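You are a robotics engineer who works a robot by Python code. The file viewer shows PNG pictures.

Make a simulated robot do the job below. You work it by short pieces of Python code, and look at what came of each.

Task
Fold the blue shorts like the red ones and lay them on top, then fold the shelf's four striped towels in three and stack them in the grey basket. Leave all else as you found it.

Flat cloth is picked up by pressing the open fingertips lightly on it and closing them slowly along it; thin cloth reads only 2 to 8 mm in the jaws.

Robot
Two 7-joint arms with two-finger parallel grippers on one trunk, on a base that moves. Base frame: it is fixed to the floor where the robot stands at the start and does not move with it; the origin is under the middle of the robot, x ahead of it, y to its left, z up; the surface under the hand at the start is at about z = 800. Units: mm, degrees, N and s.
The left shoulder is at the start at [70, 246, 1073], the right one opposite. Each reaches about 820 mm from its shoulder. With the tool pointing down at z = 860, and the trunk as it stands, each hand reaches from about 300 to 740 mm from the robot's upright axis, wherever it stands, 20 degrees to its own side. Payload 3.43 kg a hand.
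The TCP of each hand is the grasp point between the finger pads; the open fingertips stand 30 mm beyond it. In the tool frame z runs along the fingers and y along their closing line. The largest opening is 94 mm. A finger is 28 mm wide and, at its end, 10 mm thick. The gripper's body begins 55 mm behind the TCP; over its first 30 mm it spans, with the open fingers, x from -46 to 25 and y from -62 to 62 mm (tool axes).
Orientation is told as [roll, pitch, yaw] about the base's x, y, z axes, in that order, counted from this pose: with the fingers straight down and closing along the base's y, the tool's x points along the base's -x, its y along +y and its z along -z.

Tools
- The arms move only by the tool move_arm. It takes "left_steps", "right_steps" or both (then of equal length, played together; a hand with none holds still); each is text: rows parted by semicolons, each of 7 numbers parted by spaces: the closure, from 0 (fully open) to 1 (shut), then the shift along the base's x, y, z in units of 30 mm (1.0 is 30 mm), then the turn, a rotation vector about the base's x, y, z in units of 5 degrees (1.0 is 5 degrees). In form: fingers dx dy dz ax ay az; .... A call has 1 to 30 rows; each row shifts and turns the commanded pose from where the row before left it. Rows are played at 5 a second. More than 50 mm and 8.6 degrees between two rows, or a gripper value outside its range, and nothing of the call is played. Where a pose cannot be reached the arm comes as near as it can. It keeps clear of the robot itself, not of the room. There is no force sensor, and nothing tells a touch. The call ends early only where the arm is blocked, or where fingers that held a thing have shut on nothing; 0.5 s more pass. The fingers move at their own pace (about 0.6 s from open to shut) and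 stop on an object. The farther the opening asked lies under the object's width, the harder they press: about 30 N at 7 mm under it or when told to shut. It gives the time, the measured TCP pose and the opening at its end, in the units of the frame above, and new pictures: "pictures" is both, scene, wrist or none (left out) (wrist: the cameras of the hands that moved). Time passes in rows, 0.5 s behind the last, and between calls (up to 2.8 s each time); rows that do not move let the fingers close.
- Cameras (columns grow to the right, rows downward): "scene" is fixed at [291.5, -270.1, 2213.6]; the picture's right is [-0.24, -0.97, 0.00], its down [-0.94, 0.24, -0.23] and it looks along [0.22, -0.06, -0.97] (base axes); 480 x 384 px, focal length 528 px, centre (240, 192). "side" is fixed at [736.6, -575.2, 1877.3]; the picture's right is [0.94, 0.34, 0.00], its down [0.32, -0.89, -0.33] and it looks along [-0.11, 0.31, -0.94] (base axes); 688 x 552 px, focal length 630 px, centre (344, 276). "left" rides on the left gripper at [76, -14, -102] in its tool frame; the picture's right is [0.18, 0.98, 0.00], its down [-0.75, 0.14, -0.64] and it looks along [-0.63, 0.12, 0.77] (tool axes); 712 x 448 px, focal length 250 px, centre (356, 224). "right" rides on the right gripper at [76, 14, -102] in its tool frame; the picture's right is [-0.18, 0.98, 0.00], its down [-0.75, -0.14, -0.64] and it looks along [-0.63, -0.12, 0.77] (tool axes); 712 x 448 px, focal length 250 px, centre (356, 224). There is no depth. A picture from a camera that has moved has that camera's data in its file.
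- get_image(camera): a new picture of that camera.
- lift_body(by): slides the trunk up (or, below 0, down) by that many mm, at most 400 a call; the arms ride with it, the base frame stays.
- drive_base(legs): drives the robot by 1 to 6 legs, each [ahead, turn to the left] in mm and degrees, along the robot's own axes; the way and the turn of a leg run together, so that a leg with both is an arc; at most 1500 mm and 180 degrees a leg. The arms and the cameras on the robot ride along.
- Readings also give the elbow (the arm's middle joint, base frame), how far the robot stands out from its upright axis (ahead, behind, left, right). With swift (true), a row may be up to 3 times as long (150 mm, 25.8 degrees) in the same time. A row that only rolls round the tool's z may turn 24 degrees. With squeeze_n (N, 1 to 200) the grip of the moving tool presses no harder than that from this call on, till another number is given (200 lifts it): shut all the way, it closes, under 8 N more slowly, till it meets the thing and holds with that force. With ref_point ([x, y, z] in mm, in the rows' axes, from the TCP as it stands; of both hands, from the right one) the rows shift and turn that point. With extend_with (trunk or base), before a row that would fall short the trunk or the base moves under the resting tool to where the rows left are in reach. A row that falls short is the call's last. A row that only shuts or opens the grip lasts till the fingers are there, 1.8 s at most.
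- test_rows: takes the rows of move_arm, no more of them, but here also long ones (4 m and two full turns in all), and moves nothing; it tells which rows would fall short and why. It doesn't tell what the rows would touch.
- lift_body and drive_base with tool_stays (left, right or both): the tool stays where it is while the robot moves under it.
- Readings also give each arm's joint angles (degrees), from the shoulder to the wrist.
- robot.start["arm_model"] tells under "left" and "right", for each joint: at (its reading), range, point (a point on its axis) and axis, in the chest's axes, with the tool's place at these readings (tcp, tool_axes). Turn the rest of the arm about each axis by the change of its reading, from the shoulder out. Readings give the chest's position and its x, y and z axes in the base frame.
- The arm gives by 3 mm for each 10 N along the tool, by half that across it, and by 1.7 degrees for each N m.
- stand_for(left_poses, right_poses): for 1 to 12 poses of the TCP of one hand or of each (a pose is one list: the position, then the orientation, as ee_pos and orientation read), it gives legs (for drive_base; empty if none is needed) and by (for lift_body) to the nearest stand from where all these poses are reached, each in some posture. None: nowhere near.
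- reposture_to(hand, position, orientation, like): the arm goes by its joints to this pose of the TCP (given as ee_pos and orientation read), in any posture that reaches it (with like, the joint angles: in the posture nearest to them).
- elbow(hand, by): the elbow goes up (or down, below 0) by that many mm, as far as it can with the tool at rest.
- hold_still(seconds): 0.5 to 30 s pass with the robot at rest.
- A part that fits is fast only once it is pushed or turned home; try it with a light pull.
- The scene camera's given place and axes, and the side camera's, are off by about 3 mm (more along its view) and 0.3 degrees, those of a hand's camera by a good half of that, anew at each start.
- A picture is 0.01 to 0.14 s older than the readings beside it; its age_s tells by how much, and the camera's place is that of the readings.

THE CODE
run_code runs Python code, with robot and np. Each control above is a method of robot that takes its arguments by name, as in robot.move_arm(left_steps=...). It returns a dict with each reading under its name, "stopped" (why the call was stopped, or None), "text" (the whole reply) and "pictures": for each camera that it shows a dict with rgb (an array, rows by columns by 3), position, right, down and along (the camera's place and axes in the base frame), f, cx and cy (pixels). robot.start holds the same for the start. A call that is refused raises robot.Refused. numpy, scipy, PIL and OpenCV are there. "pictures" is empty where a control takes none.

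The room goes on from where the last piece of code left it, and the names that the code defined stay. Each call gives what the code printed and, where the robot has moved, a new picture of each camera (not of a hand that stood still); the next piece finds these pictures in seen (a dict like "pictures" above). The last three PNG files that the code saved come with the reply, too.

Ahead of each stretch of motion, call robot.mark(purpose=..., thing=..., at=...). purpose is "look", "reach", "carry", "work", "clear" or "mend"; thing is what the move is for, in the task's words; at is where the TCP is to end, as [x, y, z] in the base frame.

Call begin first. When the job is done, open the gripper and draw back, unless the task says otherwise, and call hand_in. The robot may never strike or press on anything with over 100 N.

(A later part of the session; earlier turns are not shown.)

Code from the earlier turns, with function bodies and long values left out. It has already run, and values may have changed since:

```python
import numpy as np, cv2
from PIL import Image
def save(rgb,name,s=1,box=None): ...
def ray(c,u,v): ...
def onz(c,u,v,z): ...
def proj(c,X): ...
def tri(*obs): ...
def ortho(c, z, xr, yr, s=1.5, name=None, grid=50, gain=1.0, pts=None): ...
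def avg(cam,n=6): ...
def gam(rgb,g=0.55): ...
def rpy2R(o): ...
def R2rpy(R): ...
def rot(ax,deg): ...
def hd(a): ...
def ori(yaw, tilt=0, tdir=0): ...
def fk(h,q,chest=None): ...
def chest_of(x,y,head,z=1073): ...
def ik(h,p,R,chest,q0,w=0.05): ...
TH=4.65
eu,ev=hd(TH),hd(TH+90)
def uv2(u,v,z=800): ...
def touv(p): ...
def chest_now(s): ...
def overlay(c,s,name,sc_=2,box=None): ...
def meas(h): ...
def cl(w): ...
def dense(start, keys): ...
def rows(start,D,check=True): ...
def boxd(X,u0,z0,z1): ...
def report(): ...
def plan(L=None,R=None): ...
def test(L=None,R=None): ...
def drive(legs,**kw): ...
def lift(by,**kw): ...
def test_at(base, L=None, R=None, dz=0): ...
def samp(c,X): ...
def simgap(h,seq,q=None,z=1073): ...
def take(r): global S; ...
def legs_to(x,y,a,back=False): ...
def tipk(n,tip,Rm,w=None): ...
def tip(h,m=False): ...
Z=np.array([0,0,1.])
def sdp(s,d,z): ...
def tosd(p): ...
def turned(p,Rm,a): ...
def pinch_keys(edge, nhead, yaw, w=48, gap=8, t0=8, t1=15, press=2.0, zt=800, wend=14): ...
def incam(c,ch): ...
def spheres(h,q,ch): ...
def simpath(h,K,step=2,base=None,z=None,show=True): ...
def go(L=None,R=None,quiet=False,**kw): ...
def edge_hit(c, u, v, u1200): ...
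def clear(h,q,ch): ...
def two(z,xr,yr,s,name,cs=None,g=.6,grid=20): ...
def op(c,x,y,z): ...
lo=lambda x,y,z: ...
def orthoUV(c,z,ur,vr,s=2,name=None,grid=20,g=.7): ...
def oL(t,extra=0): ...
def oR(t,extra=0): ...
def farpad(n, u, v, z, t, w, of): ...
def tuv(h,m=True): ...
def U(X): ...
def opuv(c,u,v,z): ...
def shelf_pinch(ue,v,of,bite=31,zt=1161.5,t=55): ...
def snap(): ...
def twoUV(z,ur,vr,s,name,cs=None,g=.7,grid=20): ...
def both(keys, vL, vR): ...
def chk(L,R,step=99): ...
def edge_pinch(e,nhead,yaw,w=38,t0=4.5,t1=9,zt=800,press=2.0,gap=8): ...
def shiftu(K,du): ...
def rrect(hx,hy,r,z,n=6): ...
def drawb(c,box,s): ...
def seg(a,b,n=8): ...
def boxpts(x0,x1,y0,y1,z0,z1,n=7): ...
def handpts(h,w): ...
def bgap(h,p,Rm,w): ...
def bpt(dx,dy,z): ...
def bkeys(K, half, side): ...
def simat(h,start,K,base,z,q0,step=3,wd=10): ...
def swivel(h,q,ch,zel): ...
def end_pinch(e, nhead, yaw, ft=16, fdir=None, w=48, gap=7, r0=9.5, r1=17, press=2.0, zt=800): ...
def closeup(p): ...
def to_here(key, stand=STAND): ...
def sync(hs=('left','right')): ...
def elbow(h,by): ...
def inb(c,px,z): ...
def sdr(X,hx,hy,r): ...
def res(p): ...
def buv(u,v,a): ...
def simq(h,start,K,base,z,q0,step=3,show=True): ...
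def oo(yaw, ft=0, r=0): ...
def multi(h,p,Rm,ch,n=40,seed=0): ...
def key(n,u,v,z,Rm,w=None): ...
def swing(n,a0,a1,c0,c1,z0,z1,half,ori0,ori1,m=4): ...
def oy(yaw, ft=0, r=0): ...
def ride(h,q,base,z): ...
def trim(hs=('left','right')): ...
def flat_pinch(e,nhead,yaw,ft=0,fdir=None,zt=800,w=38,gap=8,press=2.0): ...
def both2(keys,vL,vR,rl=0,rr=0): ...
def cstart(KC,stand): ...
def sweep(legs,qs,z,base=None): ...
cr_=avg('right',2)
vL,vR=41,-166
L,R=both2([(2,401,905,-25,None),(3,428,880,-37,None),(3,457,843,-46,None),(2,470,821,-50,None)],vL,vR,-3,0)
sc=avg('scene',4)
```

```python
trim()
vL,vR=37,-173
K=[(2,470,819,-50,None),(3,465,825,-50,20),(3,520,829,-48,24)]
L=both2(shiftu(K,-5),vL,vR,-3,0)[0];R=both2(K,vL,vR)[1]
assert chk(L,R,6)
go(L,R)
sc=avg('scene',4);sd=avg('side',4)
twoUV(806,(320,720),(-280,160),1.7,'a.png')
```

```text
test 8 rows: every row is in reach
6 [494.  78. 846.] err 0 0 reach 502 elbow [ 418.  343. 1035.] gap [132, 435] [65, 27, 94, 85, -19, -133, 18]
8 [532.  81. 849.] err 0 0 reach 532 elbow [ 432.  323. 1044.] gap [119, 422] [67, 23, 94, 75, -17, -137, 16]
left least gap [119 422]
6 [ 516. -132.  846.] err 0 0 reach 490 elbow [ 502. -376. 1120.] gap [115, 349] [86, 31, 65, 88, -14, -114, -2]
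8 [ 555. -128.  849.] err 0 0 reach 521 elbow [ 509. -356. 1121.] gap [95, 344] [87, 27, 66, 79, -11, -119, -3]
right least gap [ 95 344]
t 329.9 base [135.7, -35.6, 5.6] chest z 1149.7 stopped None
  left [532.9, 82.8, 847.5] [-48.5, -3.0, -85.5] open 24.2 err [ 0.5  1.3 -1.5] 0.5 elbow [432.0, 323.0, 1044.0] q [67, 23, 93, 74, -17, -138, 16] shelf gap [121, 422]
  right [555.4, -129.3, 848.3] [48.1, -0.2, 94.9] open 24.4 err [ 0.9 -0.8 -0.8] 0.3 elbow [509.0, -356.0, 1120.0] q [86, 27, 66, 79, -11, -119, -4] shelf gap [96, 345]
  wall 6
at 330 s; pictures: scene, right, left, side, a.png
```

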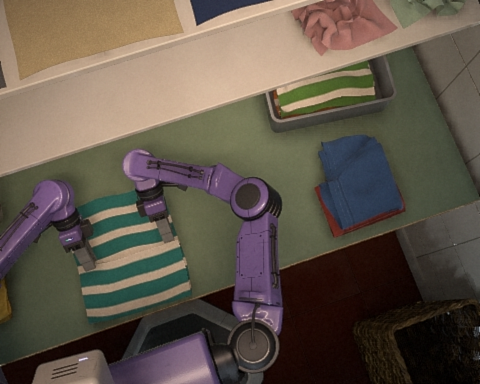

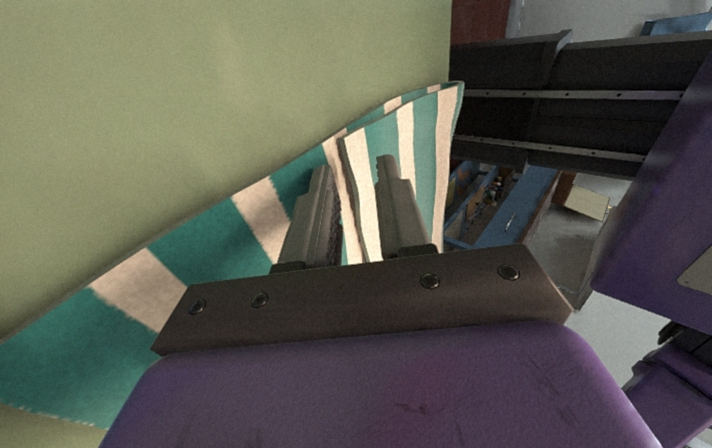

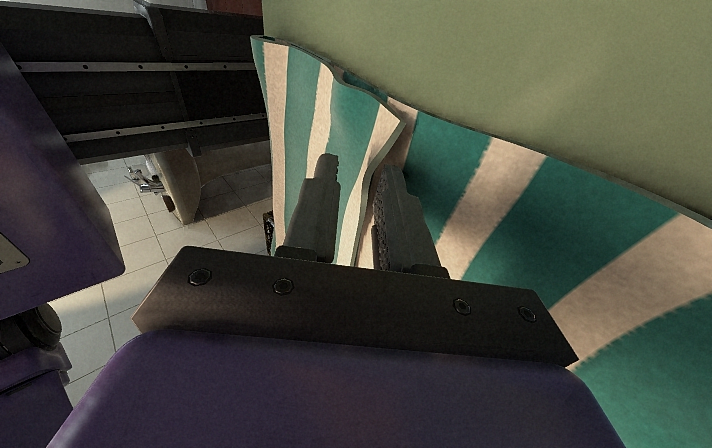

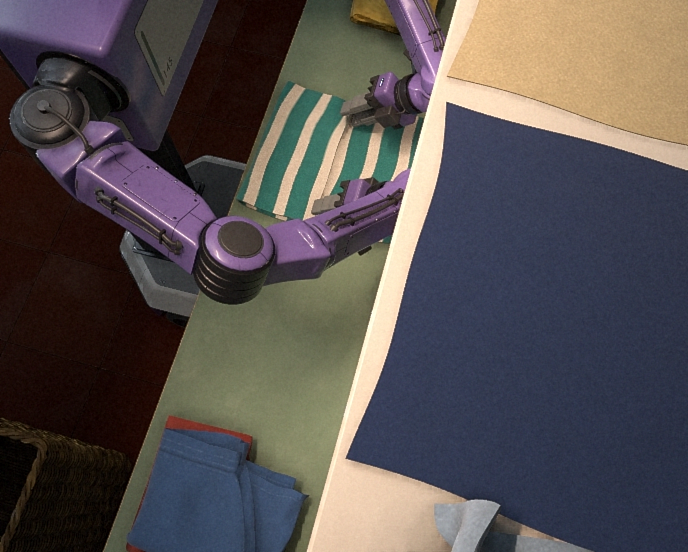

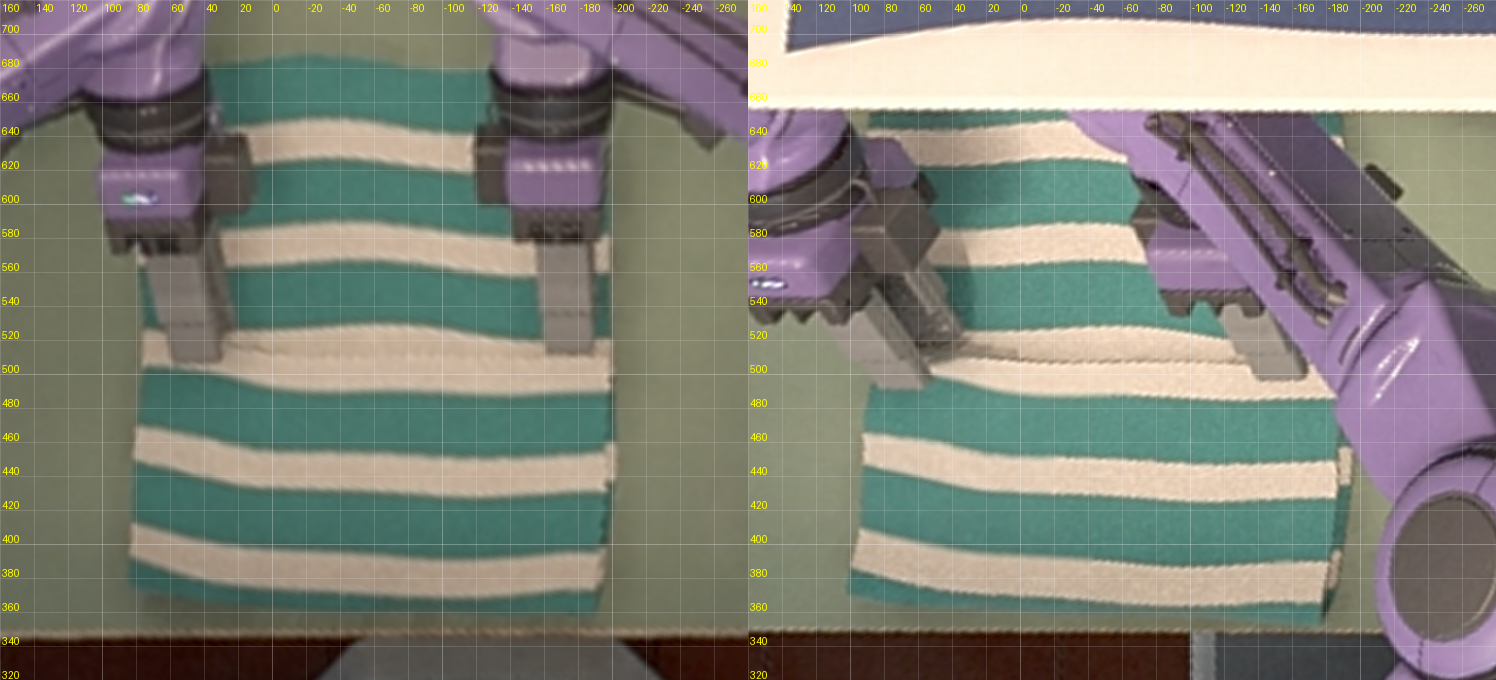

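```python
vL,vR=58,-166
L,R=both([(7,658,842,-8,38)],vL,vR)
assert chk(L,R)
robot.mark(purpose='reach',thing='teal striped towel',at=list(uv2(671,vL,832)))
go(L,R)
cl_=avg('left',2);cr_=avg('right',2)
Image.fromarray(np.hstack([np.array(orthoUV(cl_,803,(480,720),(-20,120),3.5)),np.array(orthoUV(cr_,803,(480,720),(-230,-90),3.5))])).save('b.png')
```

```text
test 7 rows: every row is in reach
7 [655. 111. 872.] err 0 0 reach 516 elbow [ 430.  335. 1052.] gap [34, 373] [67, 25, 107, 80, -63, -122, 3]
left least gap [ 34 373]
7 [ 673. -112.  872.] err 0 0 reach 505 elbow [ 506. -370. 1148.] gap [34, 322] [92, 30, 73, 84, -52, -95, -9]
right least gap [ 34 322]
t 332.0 base [135.8, -35.6, 5.6] chest z 1149.9 stopped None
  left [656.1, 113.2, 870.6] [-8.6, 0.2, -85.3] open 39.0 err [ 0.8  1.7 -1.1] 0.6 elbow [429.0, 333.0, 1047.0] q [66, 24, 109, 79, -63, -124, 4] shelf gap [36, 375]
  right [674.7, -112.1, 870.9] [8.1, 0.3, 94.8] open 36.4 err [ 1.2 -0.3 -0.8] 0.3 elbow [507.0, -368.0, 1148.0] q [92, 30, 73, 83, -52, -95, -9] shelf gap [35, 321]
  wall 3
at 332 s; pictures: scene, right, left, side, b.png
```

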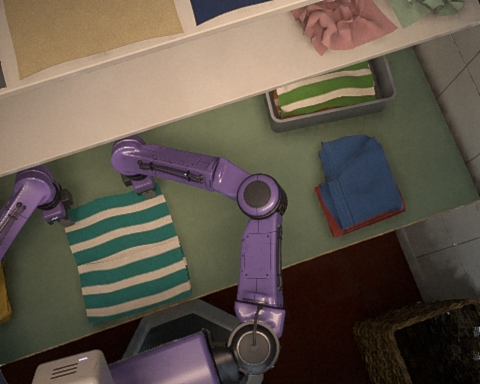

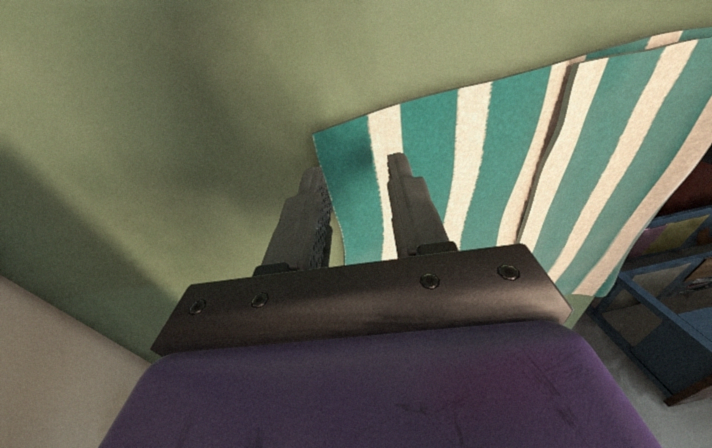

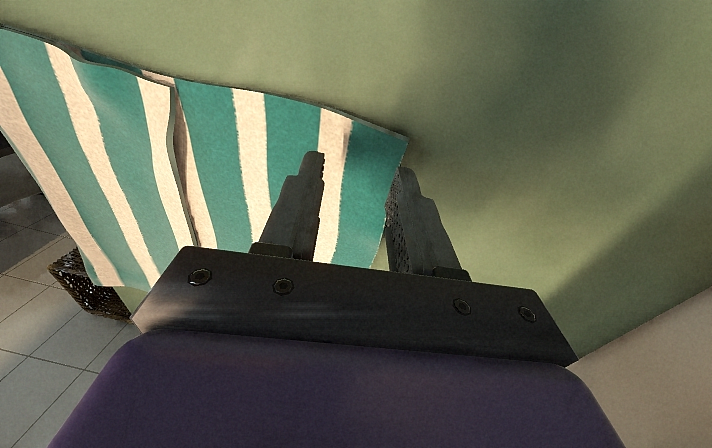

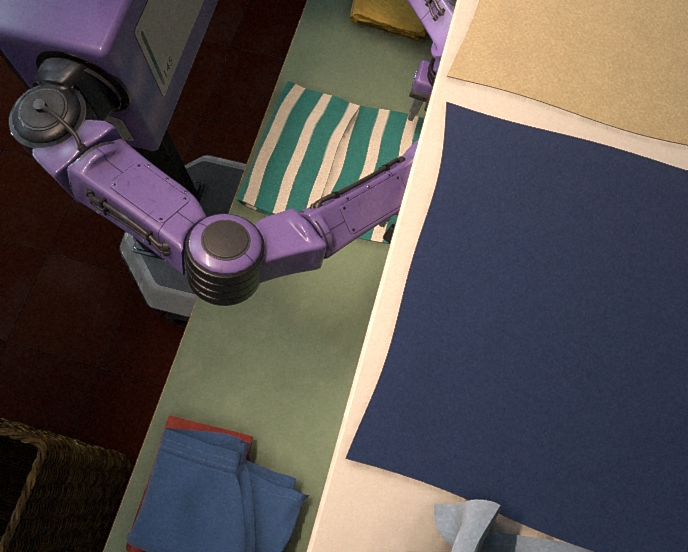

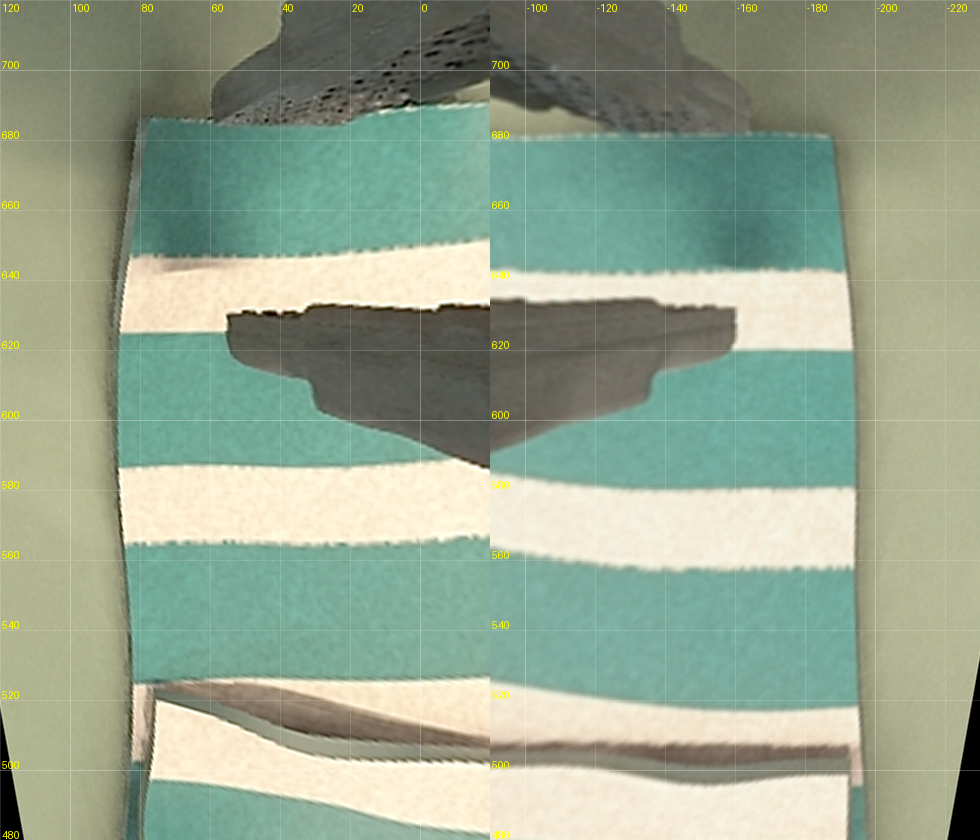

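```python
vL,vR=56,-163
dL,cL_=edge_pinch(uv2(684.5,vL),TH,TH-90);dR,cR_=edge_pinch(uv2(681.5,vR),TH,TH+90)
a,b=both([(3,643,843,0,None)],vL,vR)
assert chk(dL+cL_+a,dR+cR_+b)
robot.mark(purpose='reach',thing='teal striped towel',at=list(dL[-1][1]))
go(dL+cL_+a,dR+cR_+b)
```

```text
test 16 rows: every row is in reach
16 [636. 108. 873.] err 0 0 reach 473 elbow [ 412.  357. 1040.] gap [46, 371] [63, 30, 109, 93, -73, -118, 7]
left least gap [ 43 371]
16 [ 654. -110.  873.] err 0 0 reach 463 elbow [ 497. -393. 1155.] gap [47, 322] [93, 35, 72, 96, -63, -88, -3]
right least gap [ 43 322]
t 340.8 base [135.7, -35.6, 5.6] chest z 1149.7 stopped None
  left [636.5, 109.4, 871.6] [-0.6, 0.2, -85.1] open 2.6 err [ 0.2  1.5 -1.4] 0.7 elbow [412.0, 356.0, 1038.0] q [63, 30, 110, 92, -72, -119, 8] shelf gap [47, 373]
  right [654.7, -110.4, 872.1] [0.4, 0.3, 95.0] open 3.1 err [ 0.6 -0.1 -0.9] 0.6 elbow [498.0, -392.0, 1151.0] q [92, 35, 74, 96, -63, -89, -3] shelf gap [46, 325]
  wall 16
at 341 s; pictures: scene, right, left, side
```

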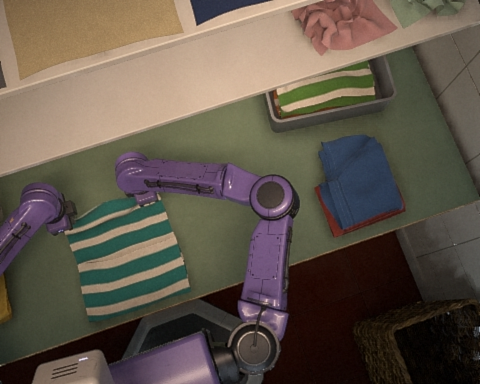

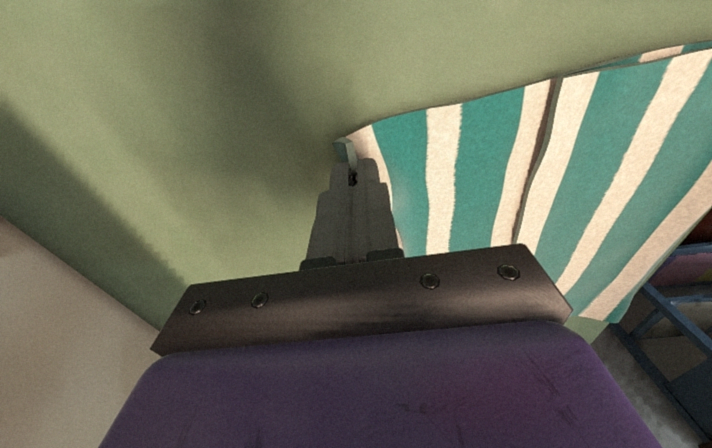

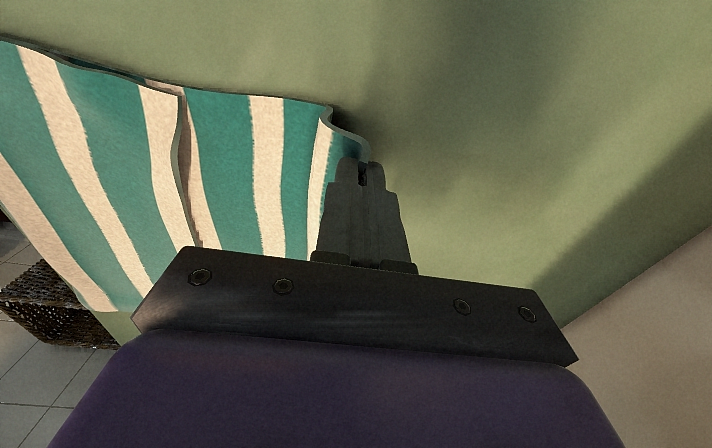

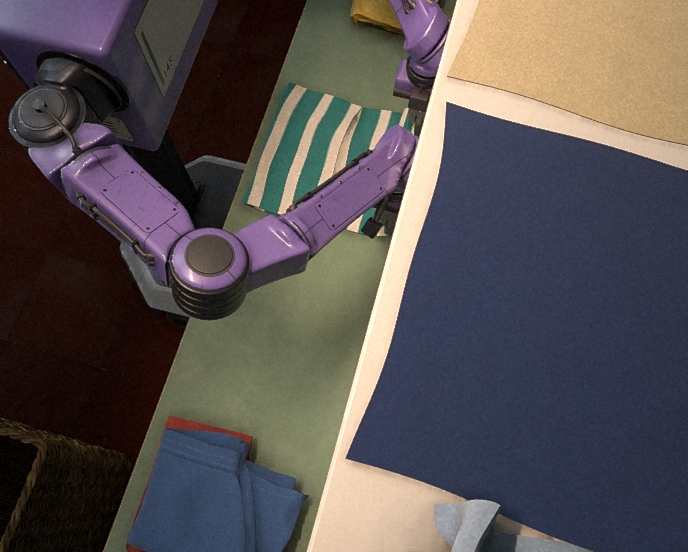

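```python
robot.mark(purpose='work',thing='teal striped towel',at=list(uv2(385,vL,846)))
L,R=both([(2,630,880,6,None),(3,606,914,14,None)],vL,vR)
assert chk(L,R)
go(L,R,quiet=True)
drive([[-145,0]])
print(tuv('left'),tuv('right'))
sc=avg('scene',4);sd=avg('side',4)
twoUV(810,(320,640),(-280,160),1.7,'a.png')
```

```text
test 5 rows: every row is in reach
5 [592. 104. 943.] err 0 0 reach 381 elbow [ 396.  394. 1064.] gap [92, 326] [67, 38, 110, 116, -76, -121, 22]
left least gap [ 44 326]
5 [ 610. -114.  943.] err 0 0 reach 370 elbow [ 471. -435. 1189.] gap [92, 311] [102, 44, 74, 119, -73, -90, 14]
right least gap [ 44 311]
t 343.9 base [-10.7, -53.3, 5.5] chest z 1150.4 stopped None
  left [447.4, 92.7, 939.9] [13.1, -0.1, -85.0] open 2.6 err [0. 0. 0.] 0.0 elbow [247.0, 381.0, 1064.0] q [67, 39, 110, 116, -76, -121, 21] shelf gap [218, 395]
  right [465.7, -127.5, 940.6] [-13.4, 0.3, 95.0] open 3.1 err [0. 0. 0.] 0.0 elbow [326.0, -446.0, 1193.9] q [103, 44, 72, 119, -73, -89, 13] shelf gap [218, 395]
  wall 4
[460.2  56.1 910.7] [ 460.8 -164.9  911.4]
at 344 s; pictures: scene, right, left, side, a.png
```

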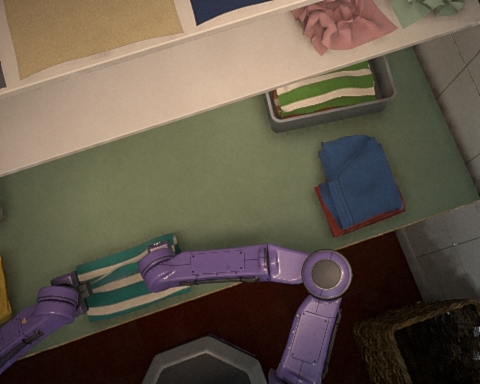

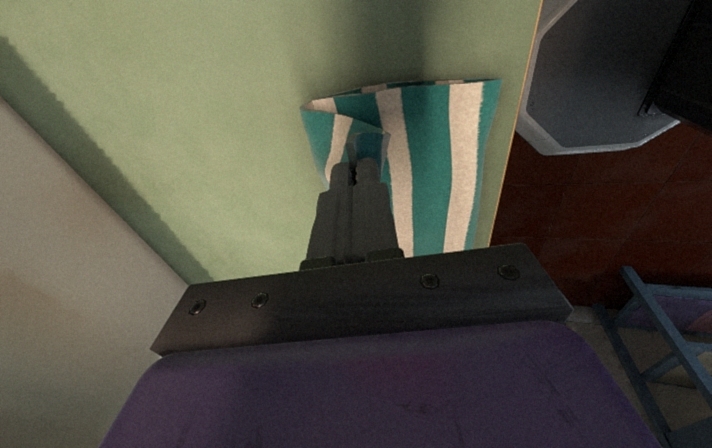

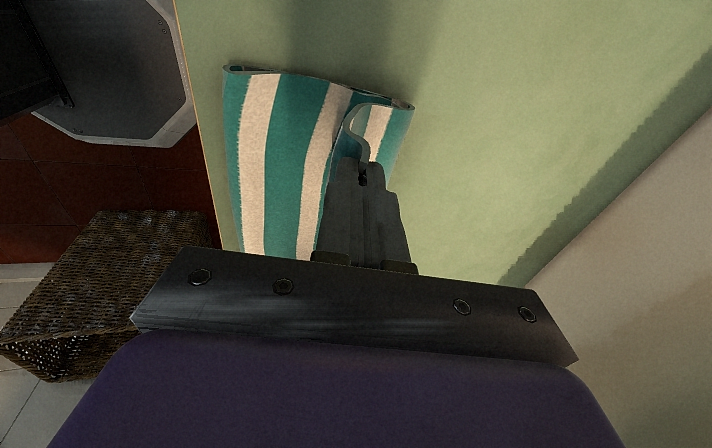

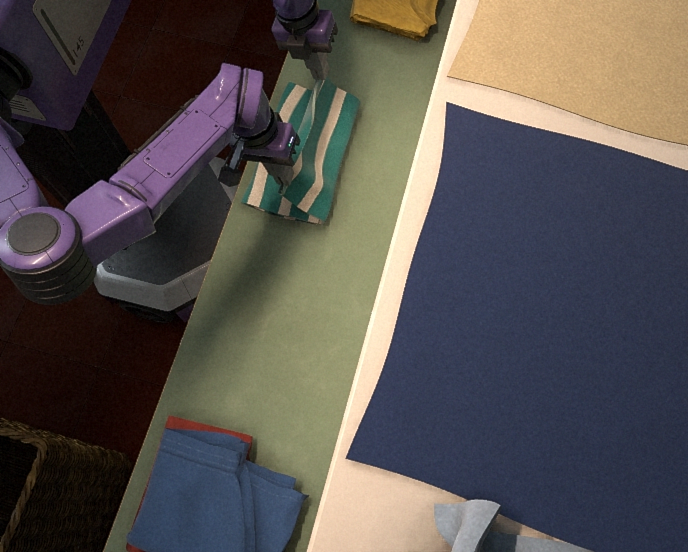

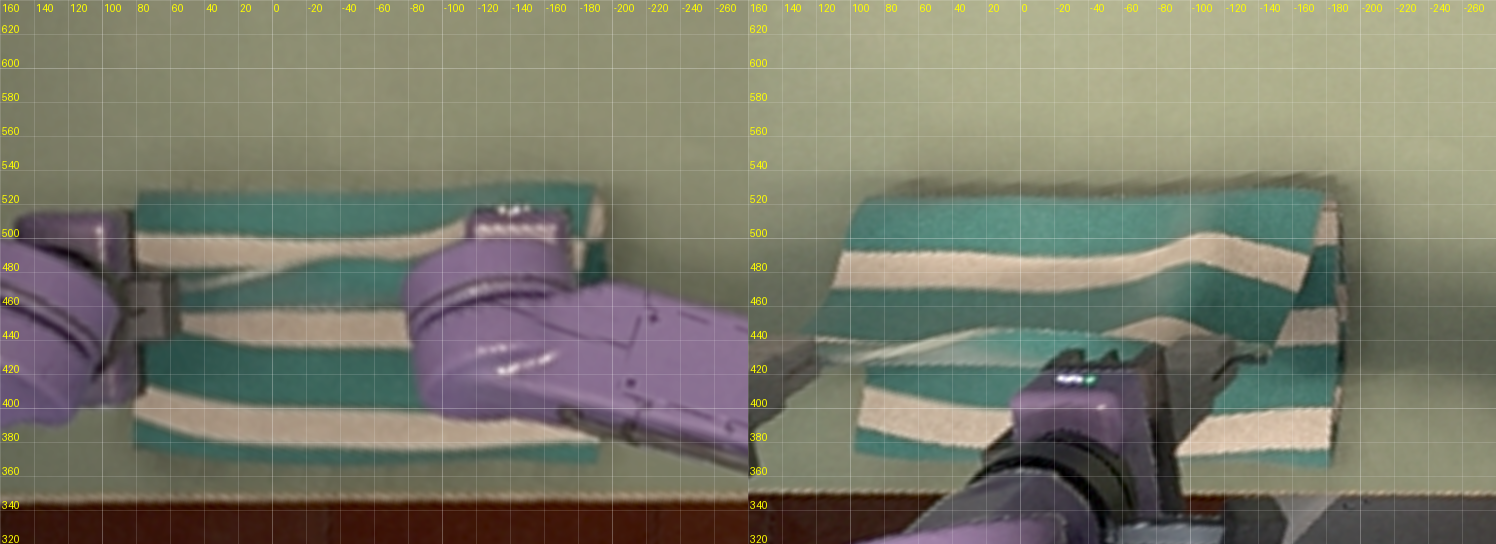

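```python
vL,vR=60,-164
K=[(3,428,880,28,None),(4,399,824,41,None)]
L=both(shiftu(K,7),vL,vR)[0];R=both(K,vL,vR)[1]
assert chk(L,R)
go(L,R)
sc=avg('scene',4);sd=avg('side',4)
twoUV(812,(320,640),(-280,160),1.7,'a.png')
```

```text
test 7 rows: every row is in reach
7 [380.  91. 847.] err 0 0 reach 295 elbow [ 184.  408. 1007.] gap [368, 593] [49, 47, 93, 135, -136, -106, 31]
left least gap [234 415]
7 [ 391. -133.  847.] err 0 0 reach 282 elbow [ 332. -444. 1123.] gap [332, 455] [87, 43, 57, 138, -129, -98, 53]
right least gap [236 416]
t 346.2 base [-10.7, -53.3, 5.5] chest z 1150.0 stopped None
  left [377.1, 89.9, 849.9] [41.2, -0.2, -85.5] open 2.6 err [-3.1 -1.2  3.3] 0.3 elbow [179.0, 408.0, 1005.0] q [48, 47, 94, 136, -136, -107, 30] shelf gap [369, 593]
  right [388.4, -132.5, 848.4] [-41.1, 0.1, 94.8] open 3.1 err [-3.   0.2  1.8] 0.2 elbow [333.0, -440.0, 1132.0] q [90, 42, 55, 138, -128, -98, 54] shelf gap [331, 448]
  wall 6
at 346 s; pictures: scene, right, left, side, a.png
```

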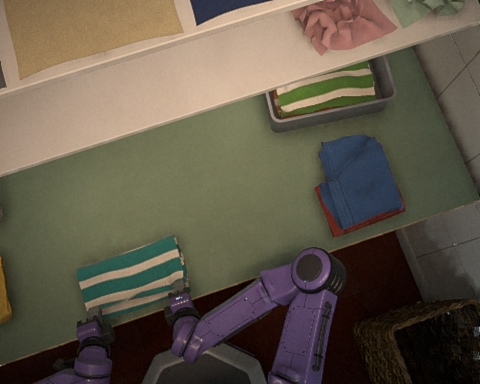

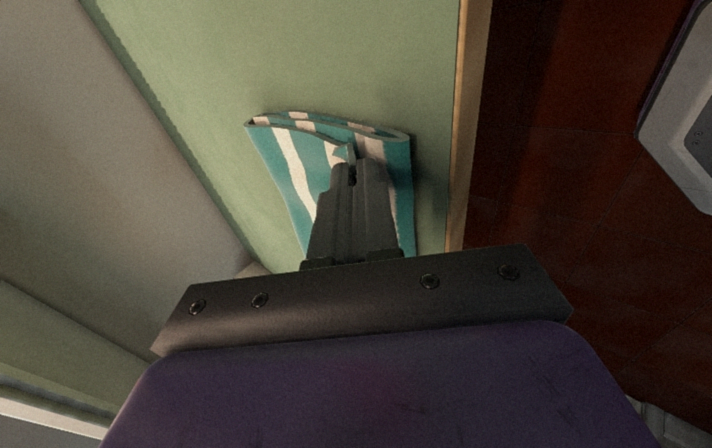

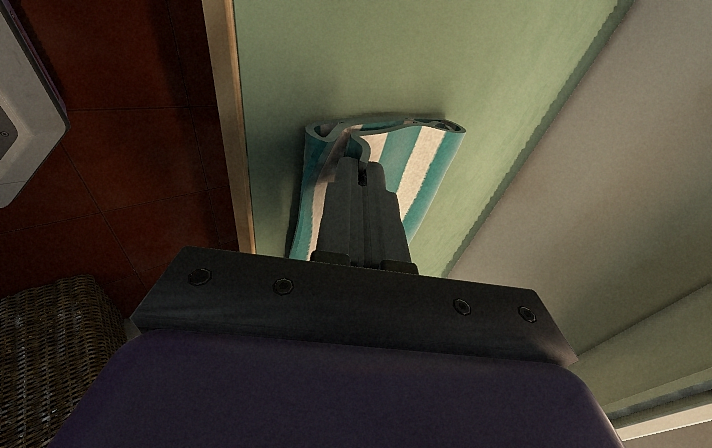

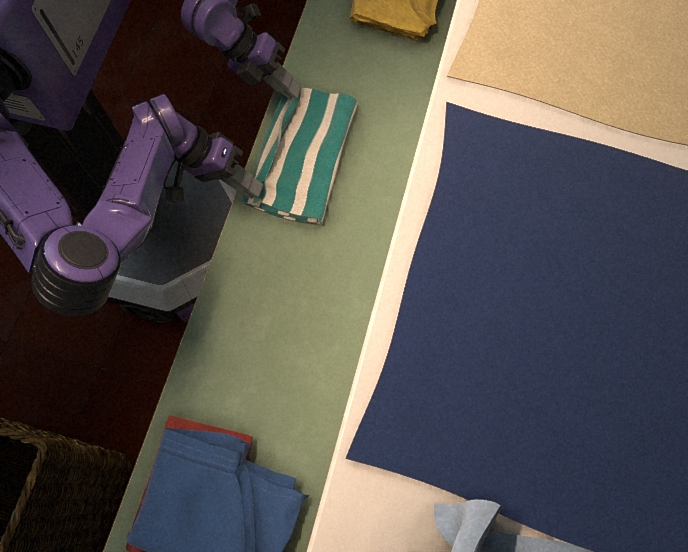

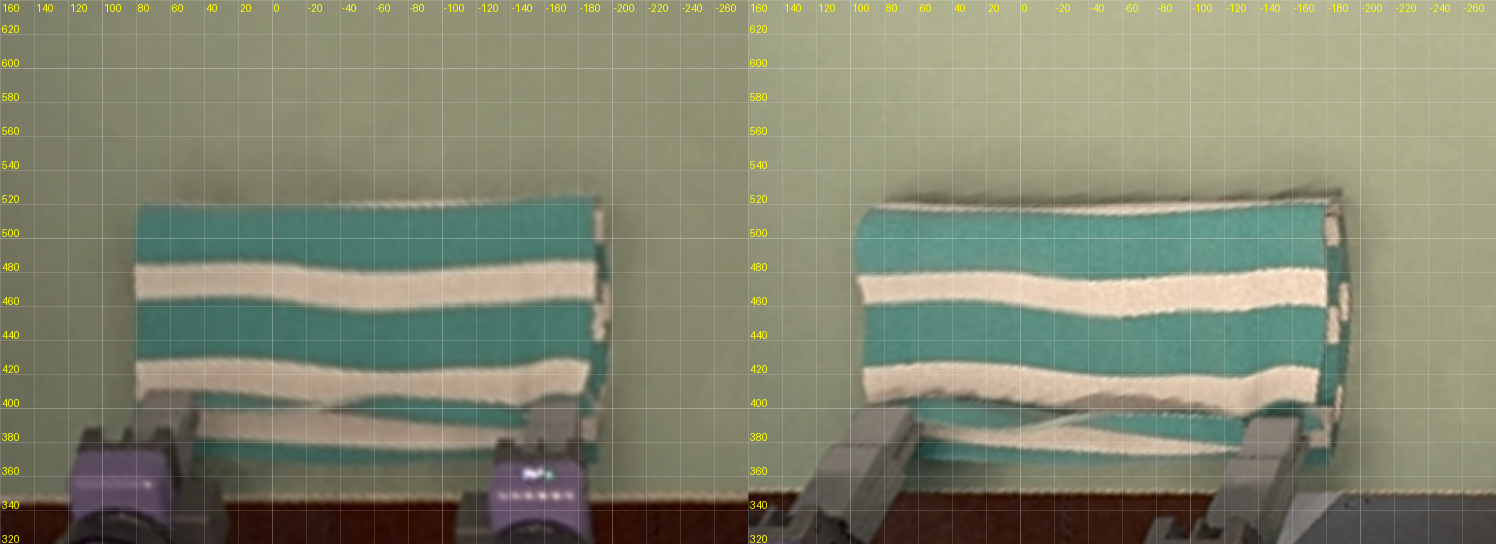

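```python
trim()
vL,vR=60,-168
K2=[(3,405,830,41,20),(4,356,832,28,24)]
L=both(shiftu(K2,5),vL,vR)[0];R=both(K2,vL,vR)[1]
pl=end_pinch(uv2(447,87),TH+90,TH);pr=end_pinch(uv2(447,-192),TH-90,TH)
L2=[key(3,366,vL+3,858,ori(TH-75,21,TH),30),key(5,412,70,864,ori(TH-42,18,TH),40),tipk(7,pl[0]+Z*32,pl[1],48)]
R2=[key(3,362,vR-3,858,ori(TH+75,21,TH),30),key(5,410,-175,864,ori(TH+42,18,TH),40),tipk(7,pr[0]+Z*32,pr[1],48)]
assert chk(L+L2,R+R2)
robot.mark(purpose='clear',thing='teal striped towel',at=list(L[-1][1]))
go(L,R)
sc=avg('scene',3);sd=avg('side',3)
twoUV(812,(320,640),(-280,160),1.7,'a.png')
```

```text
test 22 rows: every row is in reach
22 [433. 110. 868.] err 0 0 reach 364 elbow [ 186.  409. 1013.] gap [271, 471] [48, 47, 117, 120, -97, -100, 96]
left least gap [271 468]
22 [ 454. -143.  868.] err 0 0 reach 355 elbow [ 302. -483. 1144.] gap [271, 466] [91, 53, 71, 122, -94, -72, 99]
right least gap [271 440]
t 348.2 base [-10.7, -53.3, 5.5] chest z 1150.3 stopped None
  left [341.2, 88.9, 856.8] [28.3, -0.2, -85.7] open 22.9 err [ 0.3  1.  -1.7] 0.5 elbow [180.0, 410.0, 1010.0] q [48, 48, 99, 139, -116, -114, 32] shelf gap [376, 570]
  right [354.8, -140.4, 857.9] [-28.3, 0.0, 94.8] open 23.1 err [ 0.4 -0.7 -0.6] 0.3 elbow [324.0, -455.0, 1148.0] q [93, 45, 58, 142, -113, -93, 47] shelf gap [340, 445]
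  wall 5
at 348 s; pictures: scene, right, left, side, a.png
```

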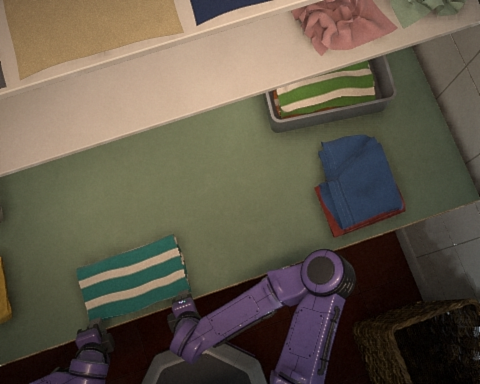

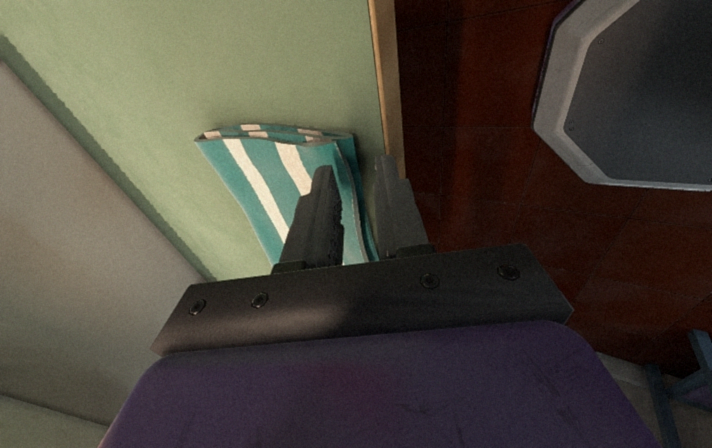

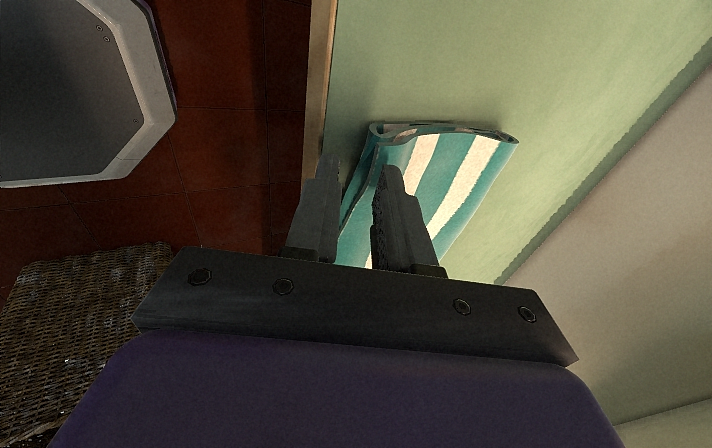

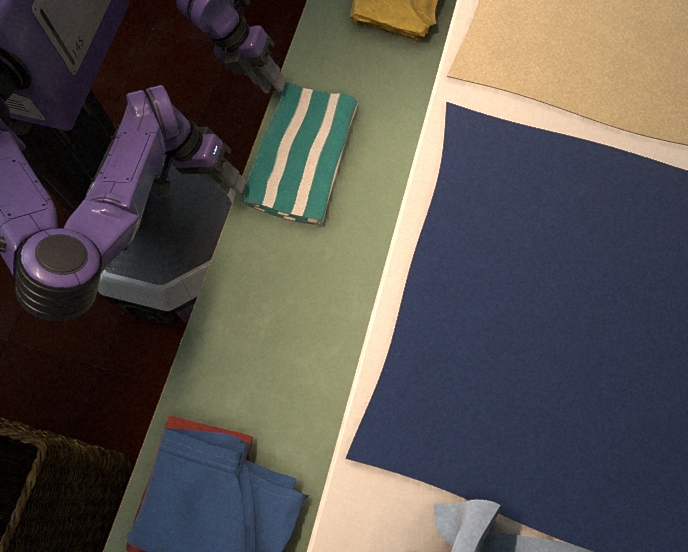

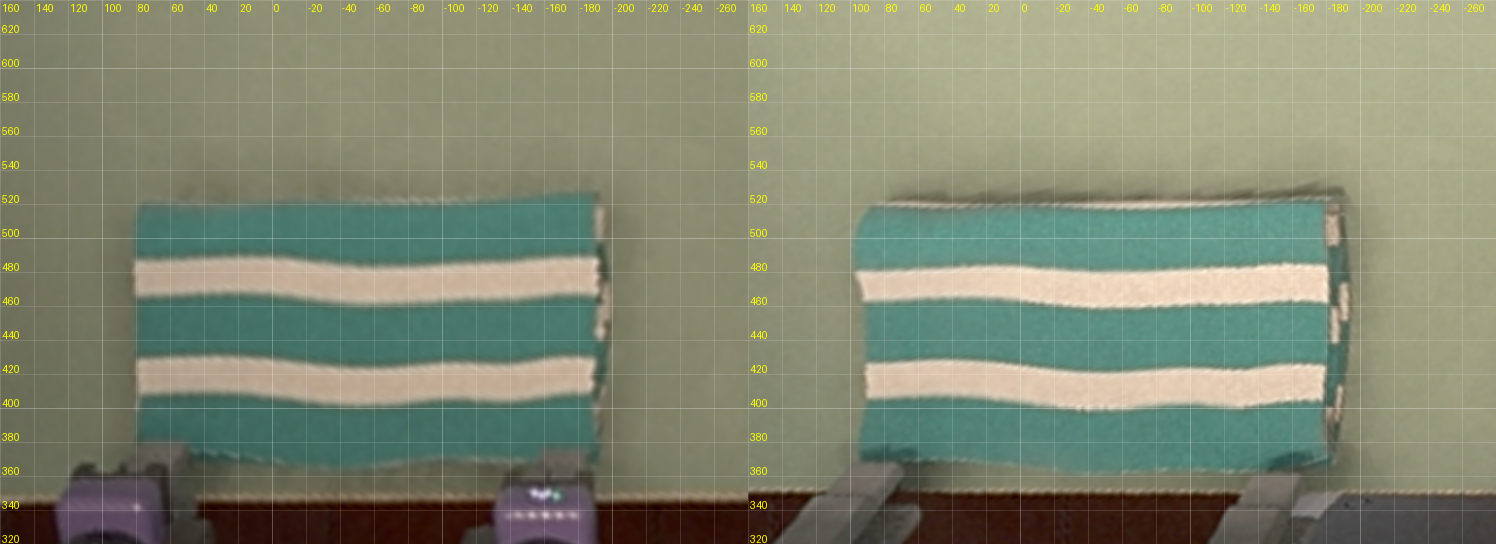

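```python
L2[0]=key(3,358,vL+3,858,ori(TH-75,21,TH),30);R2[0]=key(3,356,vR-3,858,ori(TH+75,21,TH),30)
assert chk(L2,R2)
robot.mark(purpose='reach',thing='teal striped towel',at=list(pl[0]+Z*29))
go(L2,R2)
cl_=avg('left',2);cr_=avg('right',2)
Image.fromarray(np.hstack([np.array(orthoUV(cl_,808,(340,550),(-10,150),3.5)),np.array(orthoUV(cr_,808,(340,550),(-255,-95),3.5))])).save('b.png')
```

```text
test 15 rows: every row is in reach
15 [433. 110. 868.] err 0 0 reach 364 elbow [ 185.  408. 1012.] gap [271, 471] [47, 47, 117, 120, -97, -100, 96]
left least gap [271 467]
15 [ 454. -143.  868.] err 0 0 reach 354 elbow [ 302. -483. 1143.] gap [271, 467] [91, 53, 71, 123, -94, -72, 99]
right least gap [271 441]
t 351.6 base [-10.7, -53.3, 5.5] chest z 1150.2 stopped None
  left [433.8, 110.6, 865.6] [-9.6, -15.6, 7.3] open 46.8 err [ 0.6  0.4 -2. ] 0.3 elbow [184.0, 406.0, 1008.0] q [46, 46, 118, 120, -97, -101, 96] shelf gap [270, 472]
  right [454.2, -144.6, 866.9] [9.7, -15.6, 1.9] open 47.3 err [ 0.3 -1.2 -0.7] 0.3 elbow [302.0, -483.0, 1145.0] q [92, 53, 70, 122, -94, -72, 99] shelf gap [271, 465]
  wall 2
at 352 s; pictures: scene, right, left, side, b.png
```

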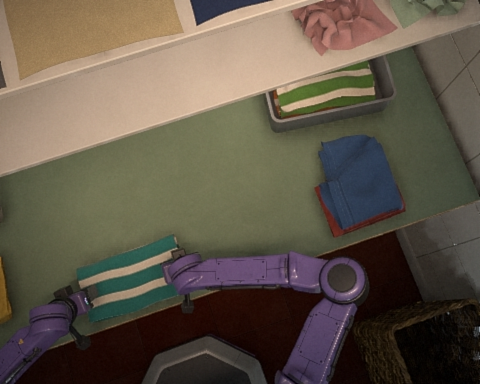

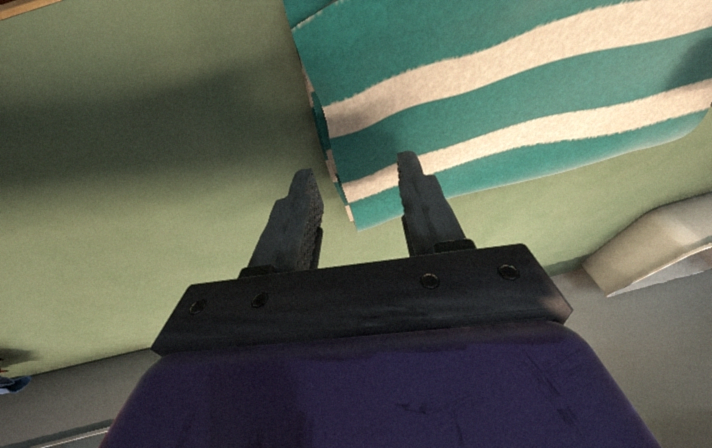

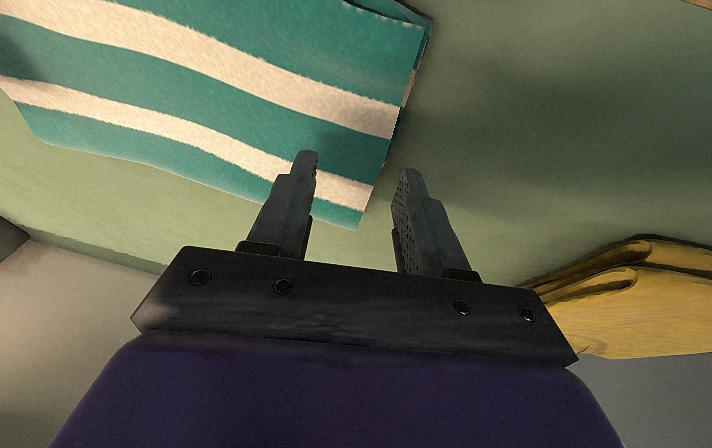

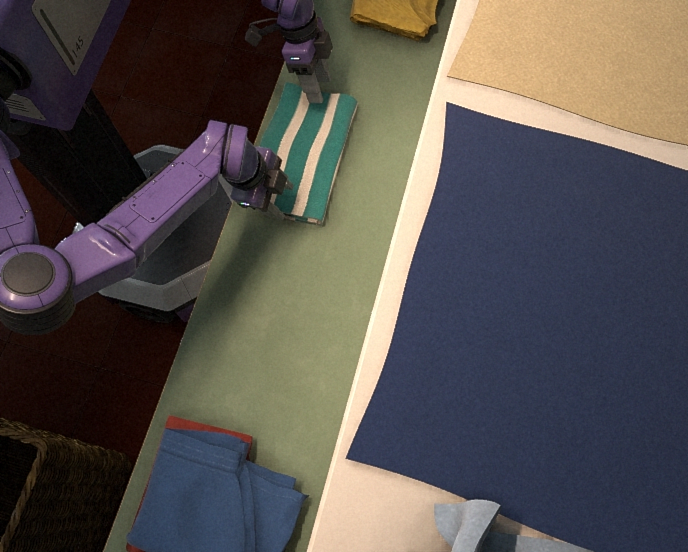

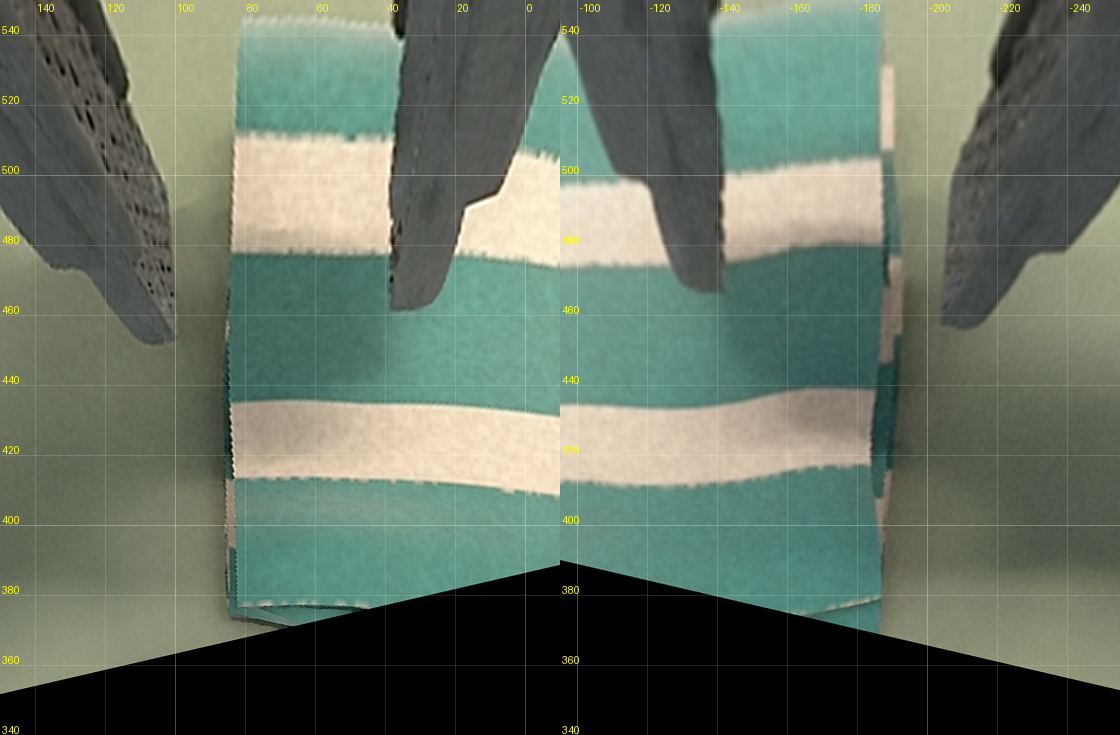

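```python
trim()
pl=end_pinch(uv2(447,85.5),TH+90,TH,press=2.5);pr=end_pinch(uv2(447,-191.5),TH-90,TH,press=2.5)
L=[tipk(3,pl[0]+Z*7,pl[1]),tipk(2,pl[0],pl[1])]+closeup(pl)+[tipk(4,pl[2]+Z*45+ev*1,pl[3])]
R=[tipk(3,pr[0]+Z*7,pr[1]),tipk(2,pr[0],pr[1])]+closeup(pr)+[tipk(4,pr[2]+Z*45-ev*1,pr[3])]
assert chk(L,R)
robot.mark(purpose='reach',thing='teal striped towel',at=list(L[1][1]))
go(L,R);print(tuv('left'),tuv('right'))
cl_=avg('left',2);cr_=avg('right',2)
a=Image.fromarray(gam(cl_['rgb'],.55)).crop((290,60,470,240)).resize((720,720),Image.LANCZOS)
b=Image.fromarray(gam(cr_['rgb'],.55)).crop((250,50,430,230)).resize((720,720),Image.LANCZOS)
Image.fromarray(np.hstack([np.array(a),np.array(b)])).save('a.png')
```

```text
test 19 rows: every row is in reach
19 [434.  99. 880.] err 0 0 reach 359 elbow [ 176.  413. 1009.] gap [269, 465] [44, 48, 121, 122, -96, -93, 92]
left least gap [269 465]
19 [ 453. -134.  880.] err 0 0 reach 349 elbow [ 291. -494. 1143.] gap [269, 465] [91, 56, 72, 124, -94, -64, 95]
right least gap [269 465]
t 356.4 base [-10.7, -53.3, 5.5] chest z 1150.0 stopped None
  left [433.6, 99.9, 880.2] [-17.7, -15.2, 9.7] open 14.3 err [-0.5  0.4  0.2] 0.3 elbow [176.0, 414.0, 1011.0] q [45, 48, 121, 122, -96, -93, 92] shelf gap [269, 465]
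  right [452.5, -134.1, 880.2] [17.5, -15.5, -0.3] open 12.0 err [-0.6 -0.5  0.2] 0.3 elbow [290.0, -495.0, 1140.0] q [90, 56, 73, 124, -94, -65, 95] shelf gap [270, 466]
  wall 13
[448.5  56.  852.6] [ 448.5 -162.   852.6]
at 357 s; pictures: scene, right, left, side, a.png
```

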